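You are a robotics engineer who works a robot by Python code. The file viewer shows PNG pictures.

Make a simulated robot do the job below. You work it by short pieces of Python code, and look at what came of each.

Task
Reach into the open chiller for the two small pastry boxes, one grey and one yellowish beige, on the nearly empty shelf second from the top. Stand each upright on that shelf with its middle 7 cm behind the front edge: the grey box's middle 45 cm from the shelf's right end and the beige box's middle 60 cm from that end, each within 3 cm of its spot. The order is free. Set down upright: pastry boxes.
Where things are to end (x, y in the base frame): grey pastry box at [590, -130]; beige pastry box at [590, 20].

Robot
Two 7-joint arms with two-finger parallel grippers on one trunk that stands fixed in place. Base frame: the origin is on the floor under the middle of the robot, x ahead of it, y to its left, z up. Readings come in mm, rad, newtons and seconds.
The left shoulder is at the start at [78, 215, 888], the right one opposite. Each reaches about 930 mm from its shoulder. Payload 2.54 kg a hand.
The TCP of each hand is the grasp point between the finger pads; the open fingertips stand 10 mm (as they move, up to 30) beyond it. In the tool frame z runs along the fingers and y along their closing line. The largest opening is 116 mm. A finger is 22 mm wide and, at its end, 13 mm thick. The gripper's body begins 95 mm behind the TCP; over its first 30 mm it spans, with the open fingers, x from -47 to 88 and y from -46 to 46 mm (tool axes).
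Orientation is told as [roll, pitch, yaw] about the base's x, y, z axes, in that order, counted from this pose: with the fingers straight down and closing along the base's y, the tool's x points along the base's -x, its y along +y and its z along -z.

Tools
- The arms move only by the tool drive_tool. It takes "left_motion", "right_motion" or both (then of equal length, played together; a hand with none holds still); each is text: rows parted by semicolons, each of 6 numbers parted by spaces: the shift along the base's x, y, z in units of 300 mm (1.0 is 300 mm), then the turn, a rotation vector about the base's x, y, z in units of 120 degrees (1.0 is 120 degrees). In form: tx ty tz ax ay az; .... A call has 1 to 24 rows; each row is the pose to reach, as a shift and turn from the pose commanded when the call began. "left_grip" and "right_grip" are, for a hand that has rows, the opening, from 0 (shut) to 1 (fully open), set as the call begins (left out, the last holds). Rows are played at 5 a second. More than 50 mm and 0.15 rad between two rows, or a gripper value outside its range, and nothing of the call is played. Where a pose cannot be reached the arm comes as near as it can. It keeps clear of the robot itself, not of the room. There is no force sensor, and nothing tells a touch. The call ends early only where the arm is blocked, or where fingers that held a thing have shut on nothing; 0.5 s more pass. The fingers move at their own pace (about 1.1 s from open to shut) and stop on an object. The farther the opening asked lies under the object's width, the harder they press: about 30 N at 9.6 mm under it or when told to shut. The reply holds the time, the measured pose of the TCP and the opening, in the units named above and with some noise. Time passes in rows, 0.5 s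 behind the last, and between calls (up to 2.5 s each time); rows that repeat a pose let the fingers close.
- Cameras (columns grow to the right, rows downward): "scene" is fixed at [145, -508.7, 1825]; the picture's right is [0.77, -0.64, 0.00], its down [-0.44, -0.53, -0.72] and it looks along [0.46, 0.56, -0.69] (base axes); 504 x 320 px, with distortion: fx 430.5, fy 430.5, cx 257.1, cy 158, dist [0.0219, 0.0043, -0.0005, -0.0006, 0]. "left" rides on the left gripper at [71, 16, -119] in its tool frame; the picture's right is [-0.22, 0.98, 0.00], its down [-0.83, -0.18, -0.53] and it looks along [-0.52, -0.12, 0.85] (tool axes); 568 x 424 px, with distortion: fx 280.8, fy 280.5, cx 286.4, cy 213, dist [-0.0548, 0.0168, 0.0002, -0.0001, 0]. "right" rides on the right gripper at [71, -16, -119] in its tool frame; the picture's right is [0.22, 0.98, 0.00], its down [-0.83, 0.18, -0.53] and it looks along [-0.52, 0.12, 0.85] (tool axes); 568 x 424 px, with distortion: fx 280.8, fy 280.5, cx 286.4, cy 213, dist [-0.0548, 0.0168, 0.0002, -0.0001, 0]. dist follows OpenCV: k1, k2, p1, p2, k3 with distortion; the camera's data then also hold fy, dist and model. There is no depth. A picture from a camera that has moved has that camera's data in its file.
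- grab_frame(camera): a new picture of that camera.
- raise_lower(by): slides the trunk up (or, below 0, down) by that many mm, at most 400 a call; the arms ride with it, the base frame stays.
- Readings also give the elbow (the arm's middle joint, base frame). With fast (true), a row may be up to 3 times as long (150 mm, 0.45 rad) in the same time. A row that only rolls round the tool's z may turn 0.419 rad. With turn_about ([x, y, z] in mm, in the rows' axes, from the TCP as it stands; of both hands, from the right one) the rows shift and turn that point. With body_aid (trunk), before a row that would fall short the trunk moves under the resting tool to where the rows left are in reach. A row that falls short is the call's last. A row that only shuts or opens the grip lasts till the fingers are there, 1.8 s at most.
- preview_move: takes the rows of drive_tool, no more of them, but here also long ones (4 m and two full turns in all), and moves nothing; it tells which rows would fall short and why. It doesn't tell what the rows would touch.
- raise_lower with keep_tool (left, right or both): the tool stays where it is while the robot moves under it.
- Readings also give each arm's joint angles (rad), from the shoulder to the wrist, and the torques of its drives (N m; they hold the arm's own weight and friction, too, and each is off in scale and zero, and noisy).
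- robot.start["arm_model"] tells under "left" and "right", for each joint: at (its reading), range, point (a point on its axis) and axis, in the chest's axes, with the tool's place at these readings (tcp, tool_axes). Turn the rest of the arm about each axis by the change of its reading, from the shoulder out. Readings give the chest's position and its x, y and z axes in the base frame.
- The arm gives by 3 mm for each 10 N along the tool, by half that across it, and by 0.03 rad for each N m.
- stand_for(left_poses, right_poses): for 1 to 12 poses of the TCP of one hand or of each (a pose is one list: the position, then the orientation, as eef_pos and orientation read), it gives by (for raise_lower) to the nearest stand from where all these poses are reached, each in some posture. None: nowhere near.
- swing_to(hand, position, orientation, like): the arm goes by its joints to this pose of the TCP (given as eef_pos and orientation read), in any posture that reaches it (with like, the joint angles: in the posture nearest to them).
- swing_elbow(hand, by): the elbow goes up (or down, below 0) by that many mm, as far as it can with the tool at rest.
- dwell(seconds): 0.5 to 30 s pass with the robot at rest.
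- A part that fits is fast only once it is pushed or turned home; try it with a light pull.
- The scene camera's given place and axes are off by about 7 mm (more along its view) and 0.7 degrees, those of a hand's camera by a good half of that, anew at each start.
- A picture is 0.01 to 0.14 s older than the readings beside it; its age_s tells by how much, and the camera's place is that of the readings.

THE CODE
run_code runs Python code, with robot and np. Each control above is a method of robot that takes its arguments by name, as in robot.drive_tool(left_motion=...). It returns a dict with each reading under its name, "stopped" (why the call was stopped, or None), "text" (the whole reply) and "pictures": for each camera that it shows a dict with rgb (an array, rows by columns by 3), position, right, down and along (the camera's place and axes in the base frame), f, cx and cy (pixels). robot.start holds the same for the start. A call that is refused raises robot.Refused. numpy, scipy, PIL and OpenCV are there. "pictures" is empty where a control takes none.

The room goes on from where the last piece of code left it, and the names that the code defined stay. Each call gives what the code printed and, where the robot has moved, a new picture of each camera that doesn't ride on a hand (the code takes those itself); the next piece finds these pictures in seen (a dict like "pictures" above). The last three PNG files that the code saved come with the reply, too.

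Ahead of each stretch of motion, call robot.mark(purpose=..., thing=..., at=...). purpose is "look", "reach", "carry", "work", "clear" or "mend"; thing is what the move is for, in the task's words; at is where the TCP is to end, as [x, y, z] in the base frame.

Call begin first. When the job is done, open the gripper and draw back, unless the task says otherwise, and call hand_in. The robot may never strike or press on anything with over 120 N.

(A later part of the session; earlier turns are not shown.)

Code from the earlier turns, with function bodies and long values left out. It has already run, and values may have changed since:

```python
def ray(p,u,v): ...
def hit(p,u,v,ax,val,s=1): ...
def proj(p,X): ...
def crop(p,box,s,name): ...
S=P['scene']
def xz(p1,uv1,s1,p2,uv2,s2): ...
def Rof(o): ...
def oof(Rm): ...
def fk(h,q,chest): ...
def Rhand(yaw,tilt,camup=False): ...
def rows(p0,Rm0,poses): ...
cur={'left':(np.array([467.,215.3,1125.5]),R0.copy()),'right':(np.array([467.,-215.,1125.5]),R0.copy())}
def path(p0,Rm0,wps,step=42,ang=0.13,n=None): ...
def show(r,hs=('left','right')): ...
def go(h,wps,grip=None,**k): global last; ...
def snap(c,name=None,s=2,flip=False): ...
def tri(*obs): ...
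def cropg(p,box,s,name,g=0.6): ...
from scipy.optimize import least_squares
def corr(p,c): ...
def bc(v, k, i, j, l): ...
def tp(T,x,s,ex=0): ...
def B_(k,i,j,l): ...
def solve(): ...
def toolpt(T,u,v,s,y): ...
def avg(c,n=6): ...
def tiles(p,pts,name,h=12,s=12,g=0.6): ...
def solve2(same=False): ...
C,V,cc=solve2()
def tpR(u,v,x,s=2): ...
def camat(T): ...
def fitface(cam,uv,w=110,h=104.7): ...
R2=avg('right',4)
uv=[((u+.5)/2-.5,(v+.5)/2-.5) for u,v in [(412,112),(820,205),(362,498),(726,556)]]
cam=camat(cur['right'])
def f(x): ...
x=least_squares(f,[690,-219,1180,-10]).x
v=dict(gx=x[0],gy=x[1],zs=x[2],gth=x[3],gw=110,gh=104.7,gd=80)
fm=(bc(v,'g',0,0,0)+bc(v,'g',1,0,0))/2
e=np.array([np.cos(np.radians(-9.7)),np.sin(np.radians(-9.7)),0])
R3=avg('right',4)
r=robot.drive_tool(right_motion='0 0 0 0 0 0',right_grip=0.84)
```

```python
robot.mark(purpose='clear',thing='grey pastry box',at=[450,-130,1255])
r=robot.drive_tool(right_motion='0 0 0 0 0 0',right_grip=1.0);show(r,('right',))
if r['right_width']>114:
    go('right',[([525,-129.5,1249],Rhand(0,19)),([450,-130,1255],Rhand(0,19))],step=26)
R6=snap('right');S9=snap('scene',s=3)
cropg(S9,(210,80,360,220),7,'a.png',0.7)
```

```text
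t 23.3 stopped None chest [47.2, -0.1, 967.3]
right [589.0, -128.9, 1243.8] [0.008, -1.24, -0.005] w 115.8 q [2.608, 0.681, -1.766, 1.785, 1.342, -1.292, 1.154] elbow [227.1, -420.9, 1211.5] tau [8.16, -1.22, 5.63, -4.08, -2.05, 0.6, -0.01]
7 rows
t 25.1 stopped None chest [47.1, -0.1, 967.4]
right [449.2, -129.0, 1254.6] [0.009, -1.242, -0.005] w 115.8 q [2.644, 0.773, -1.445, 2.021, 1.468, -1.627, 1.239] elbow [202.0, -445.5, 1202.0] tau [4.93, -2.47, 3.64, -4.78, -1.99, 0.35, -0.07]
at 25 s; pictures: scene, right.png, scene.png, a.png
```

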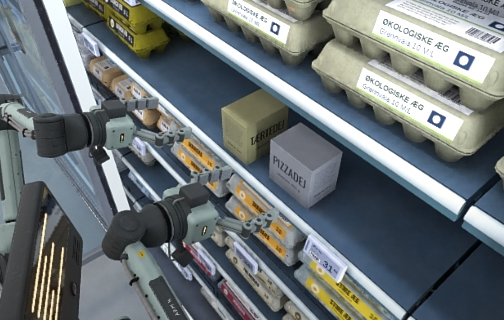

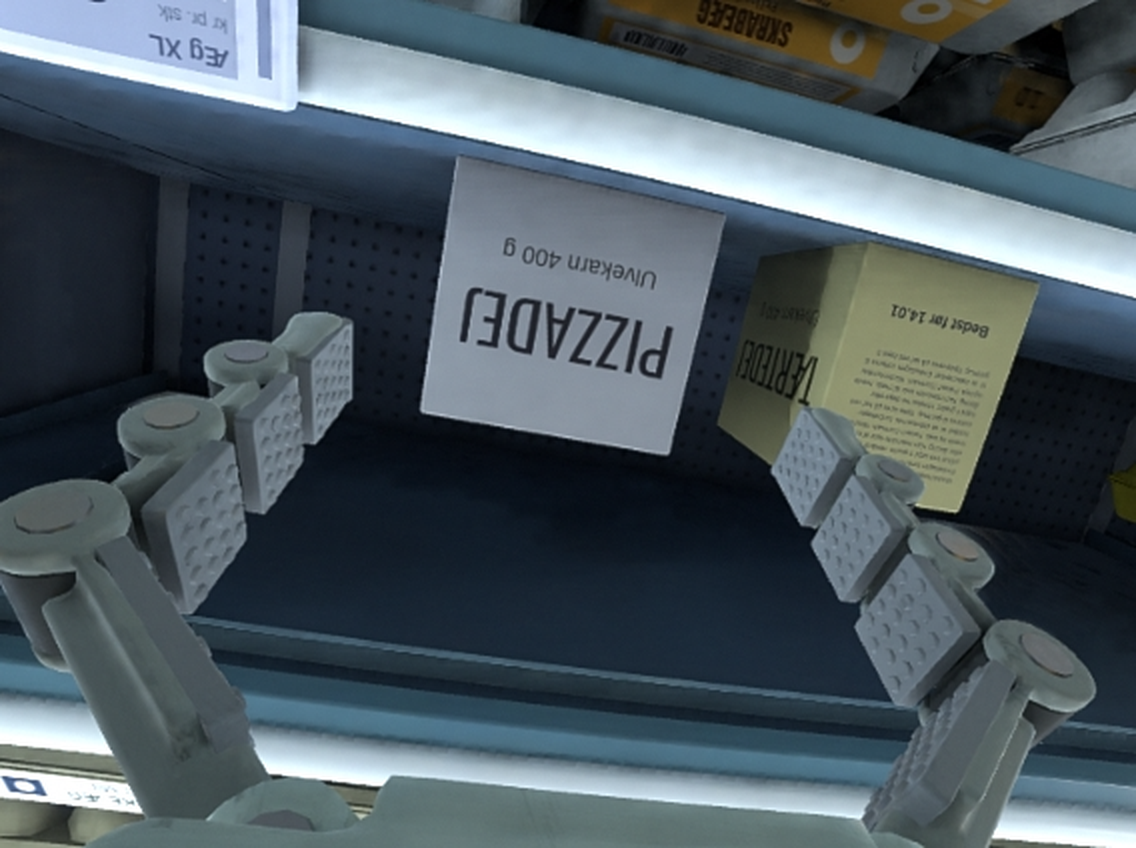

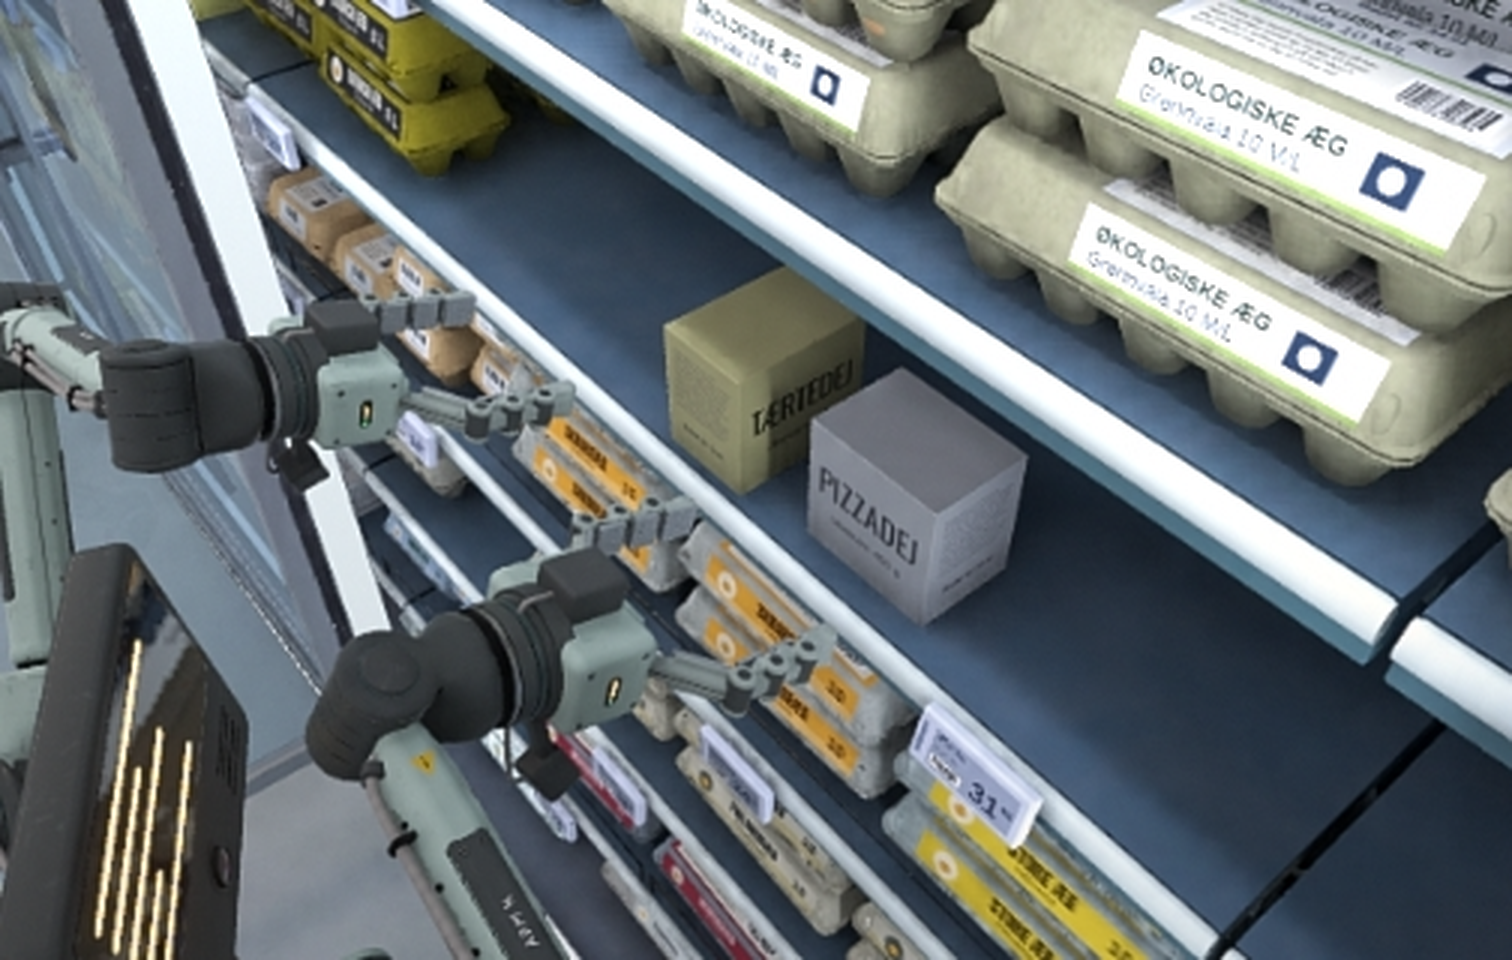

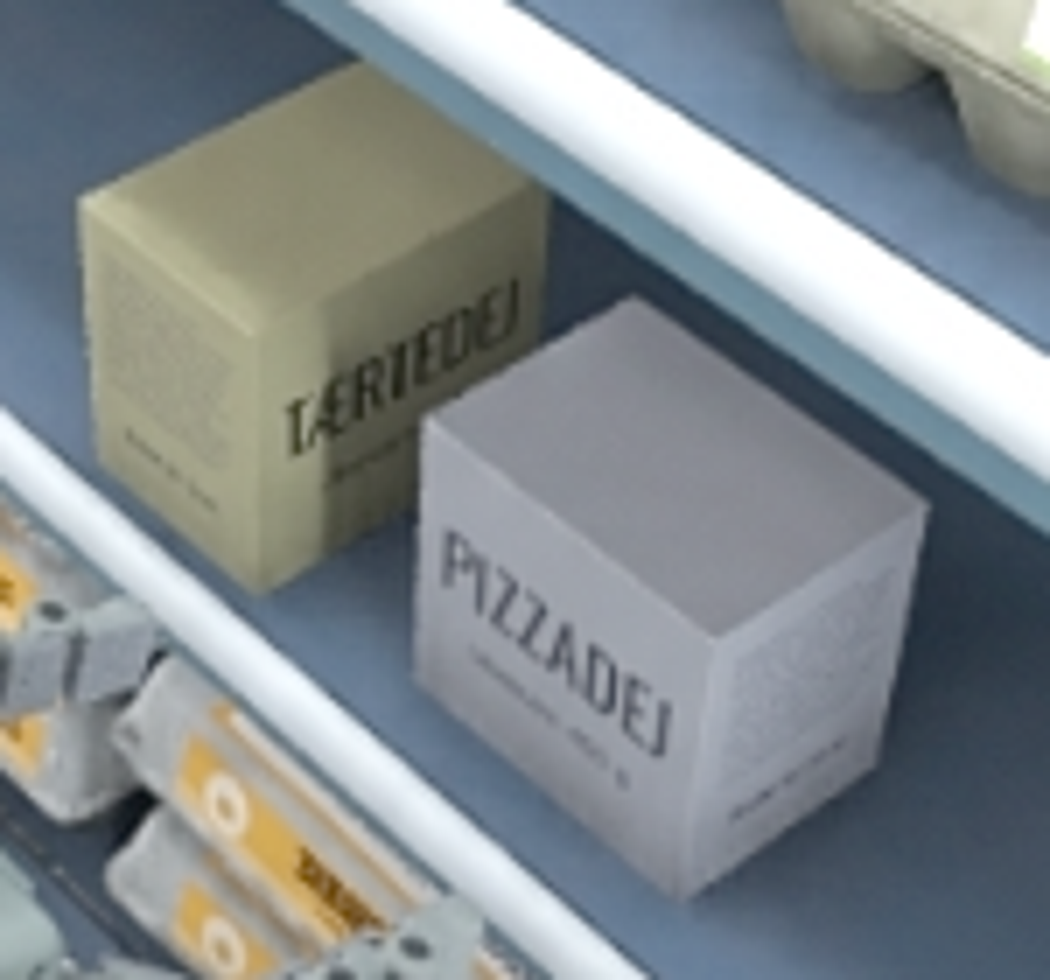

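```python
Sc=cc[id(S)]
print('grey (scene)',np.mean([hit(Sc,1470+u,560+v,2,1284.4,7) for u,v in [(422,415),(635,294),(931,505),(714,641)]],0))
print('beige (scene)',np.mean([hit(Sc,1470+u,560+v,2,1284.4,7) for u,v in [(77,198),(552,187)]],0))
R6c=corr(R6,C[2])
print('front foot corners (right cam)',[hit(R6c,u,v,2,1179.7,2) for u,v in [(457,155),(726,213),(868,241),(1041,281)]])
```

```text
grey (scene) [ 590.5 -126.4 1284.4]
beige (scene) [ 590.5   20.9 1284.4]
front foot corners (right cam) [array([ 551.6, -183.3, 1179.7]), array([ 547.4,  -73.8, 1179.7]), array([ 535.9,  -17.4, 1179.7]), array([ 530.1,   58.4, 1179.7])]
at 25 s; pictures: none, as the robot has not moved
```

Request:
hand_in()

```text
Handed in.
```

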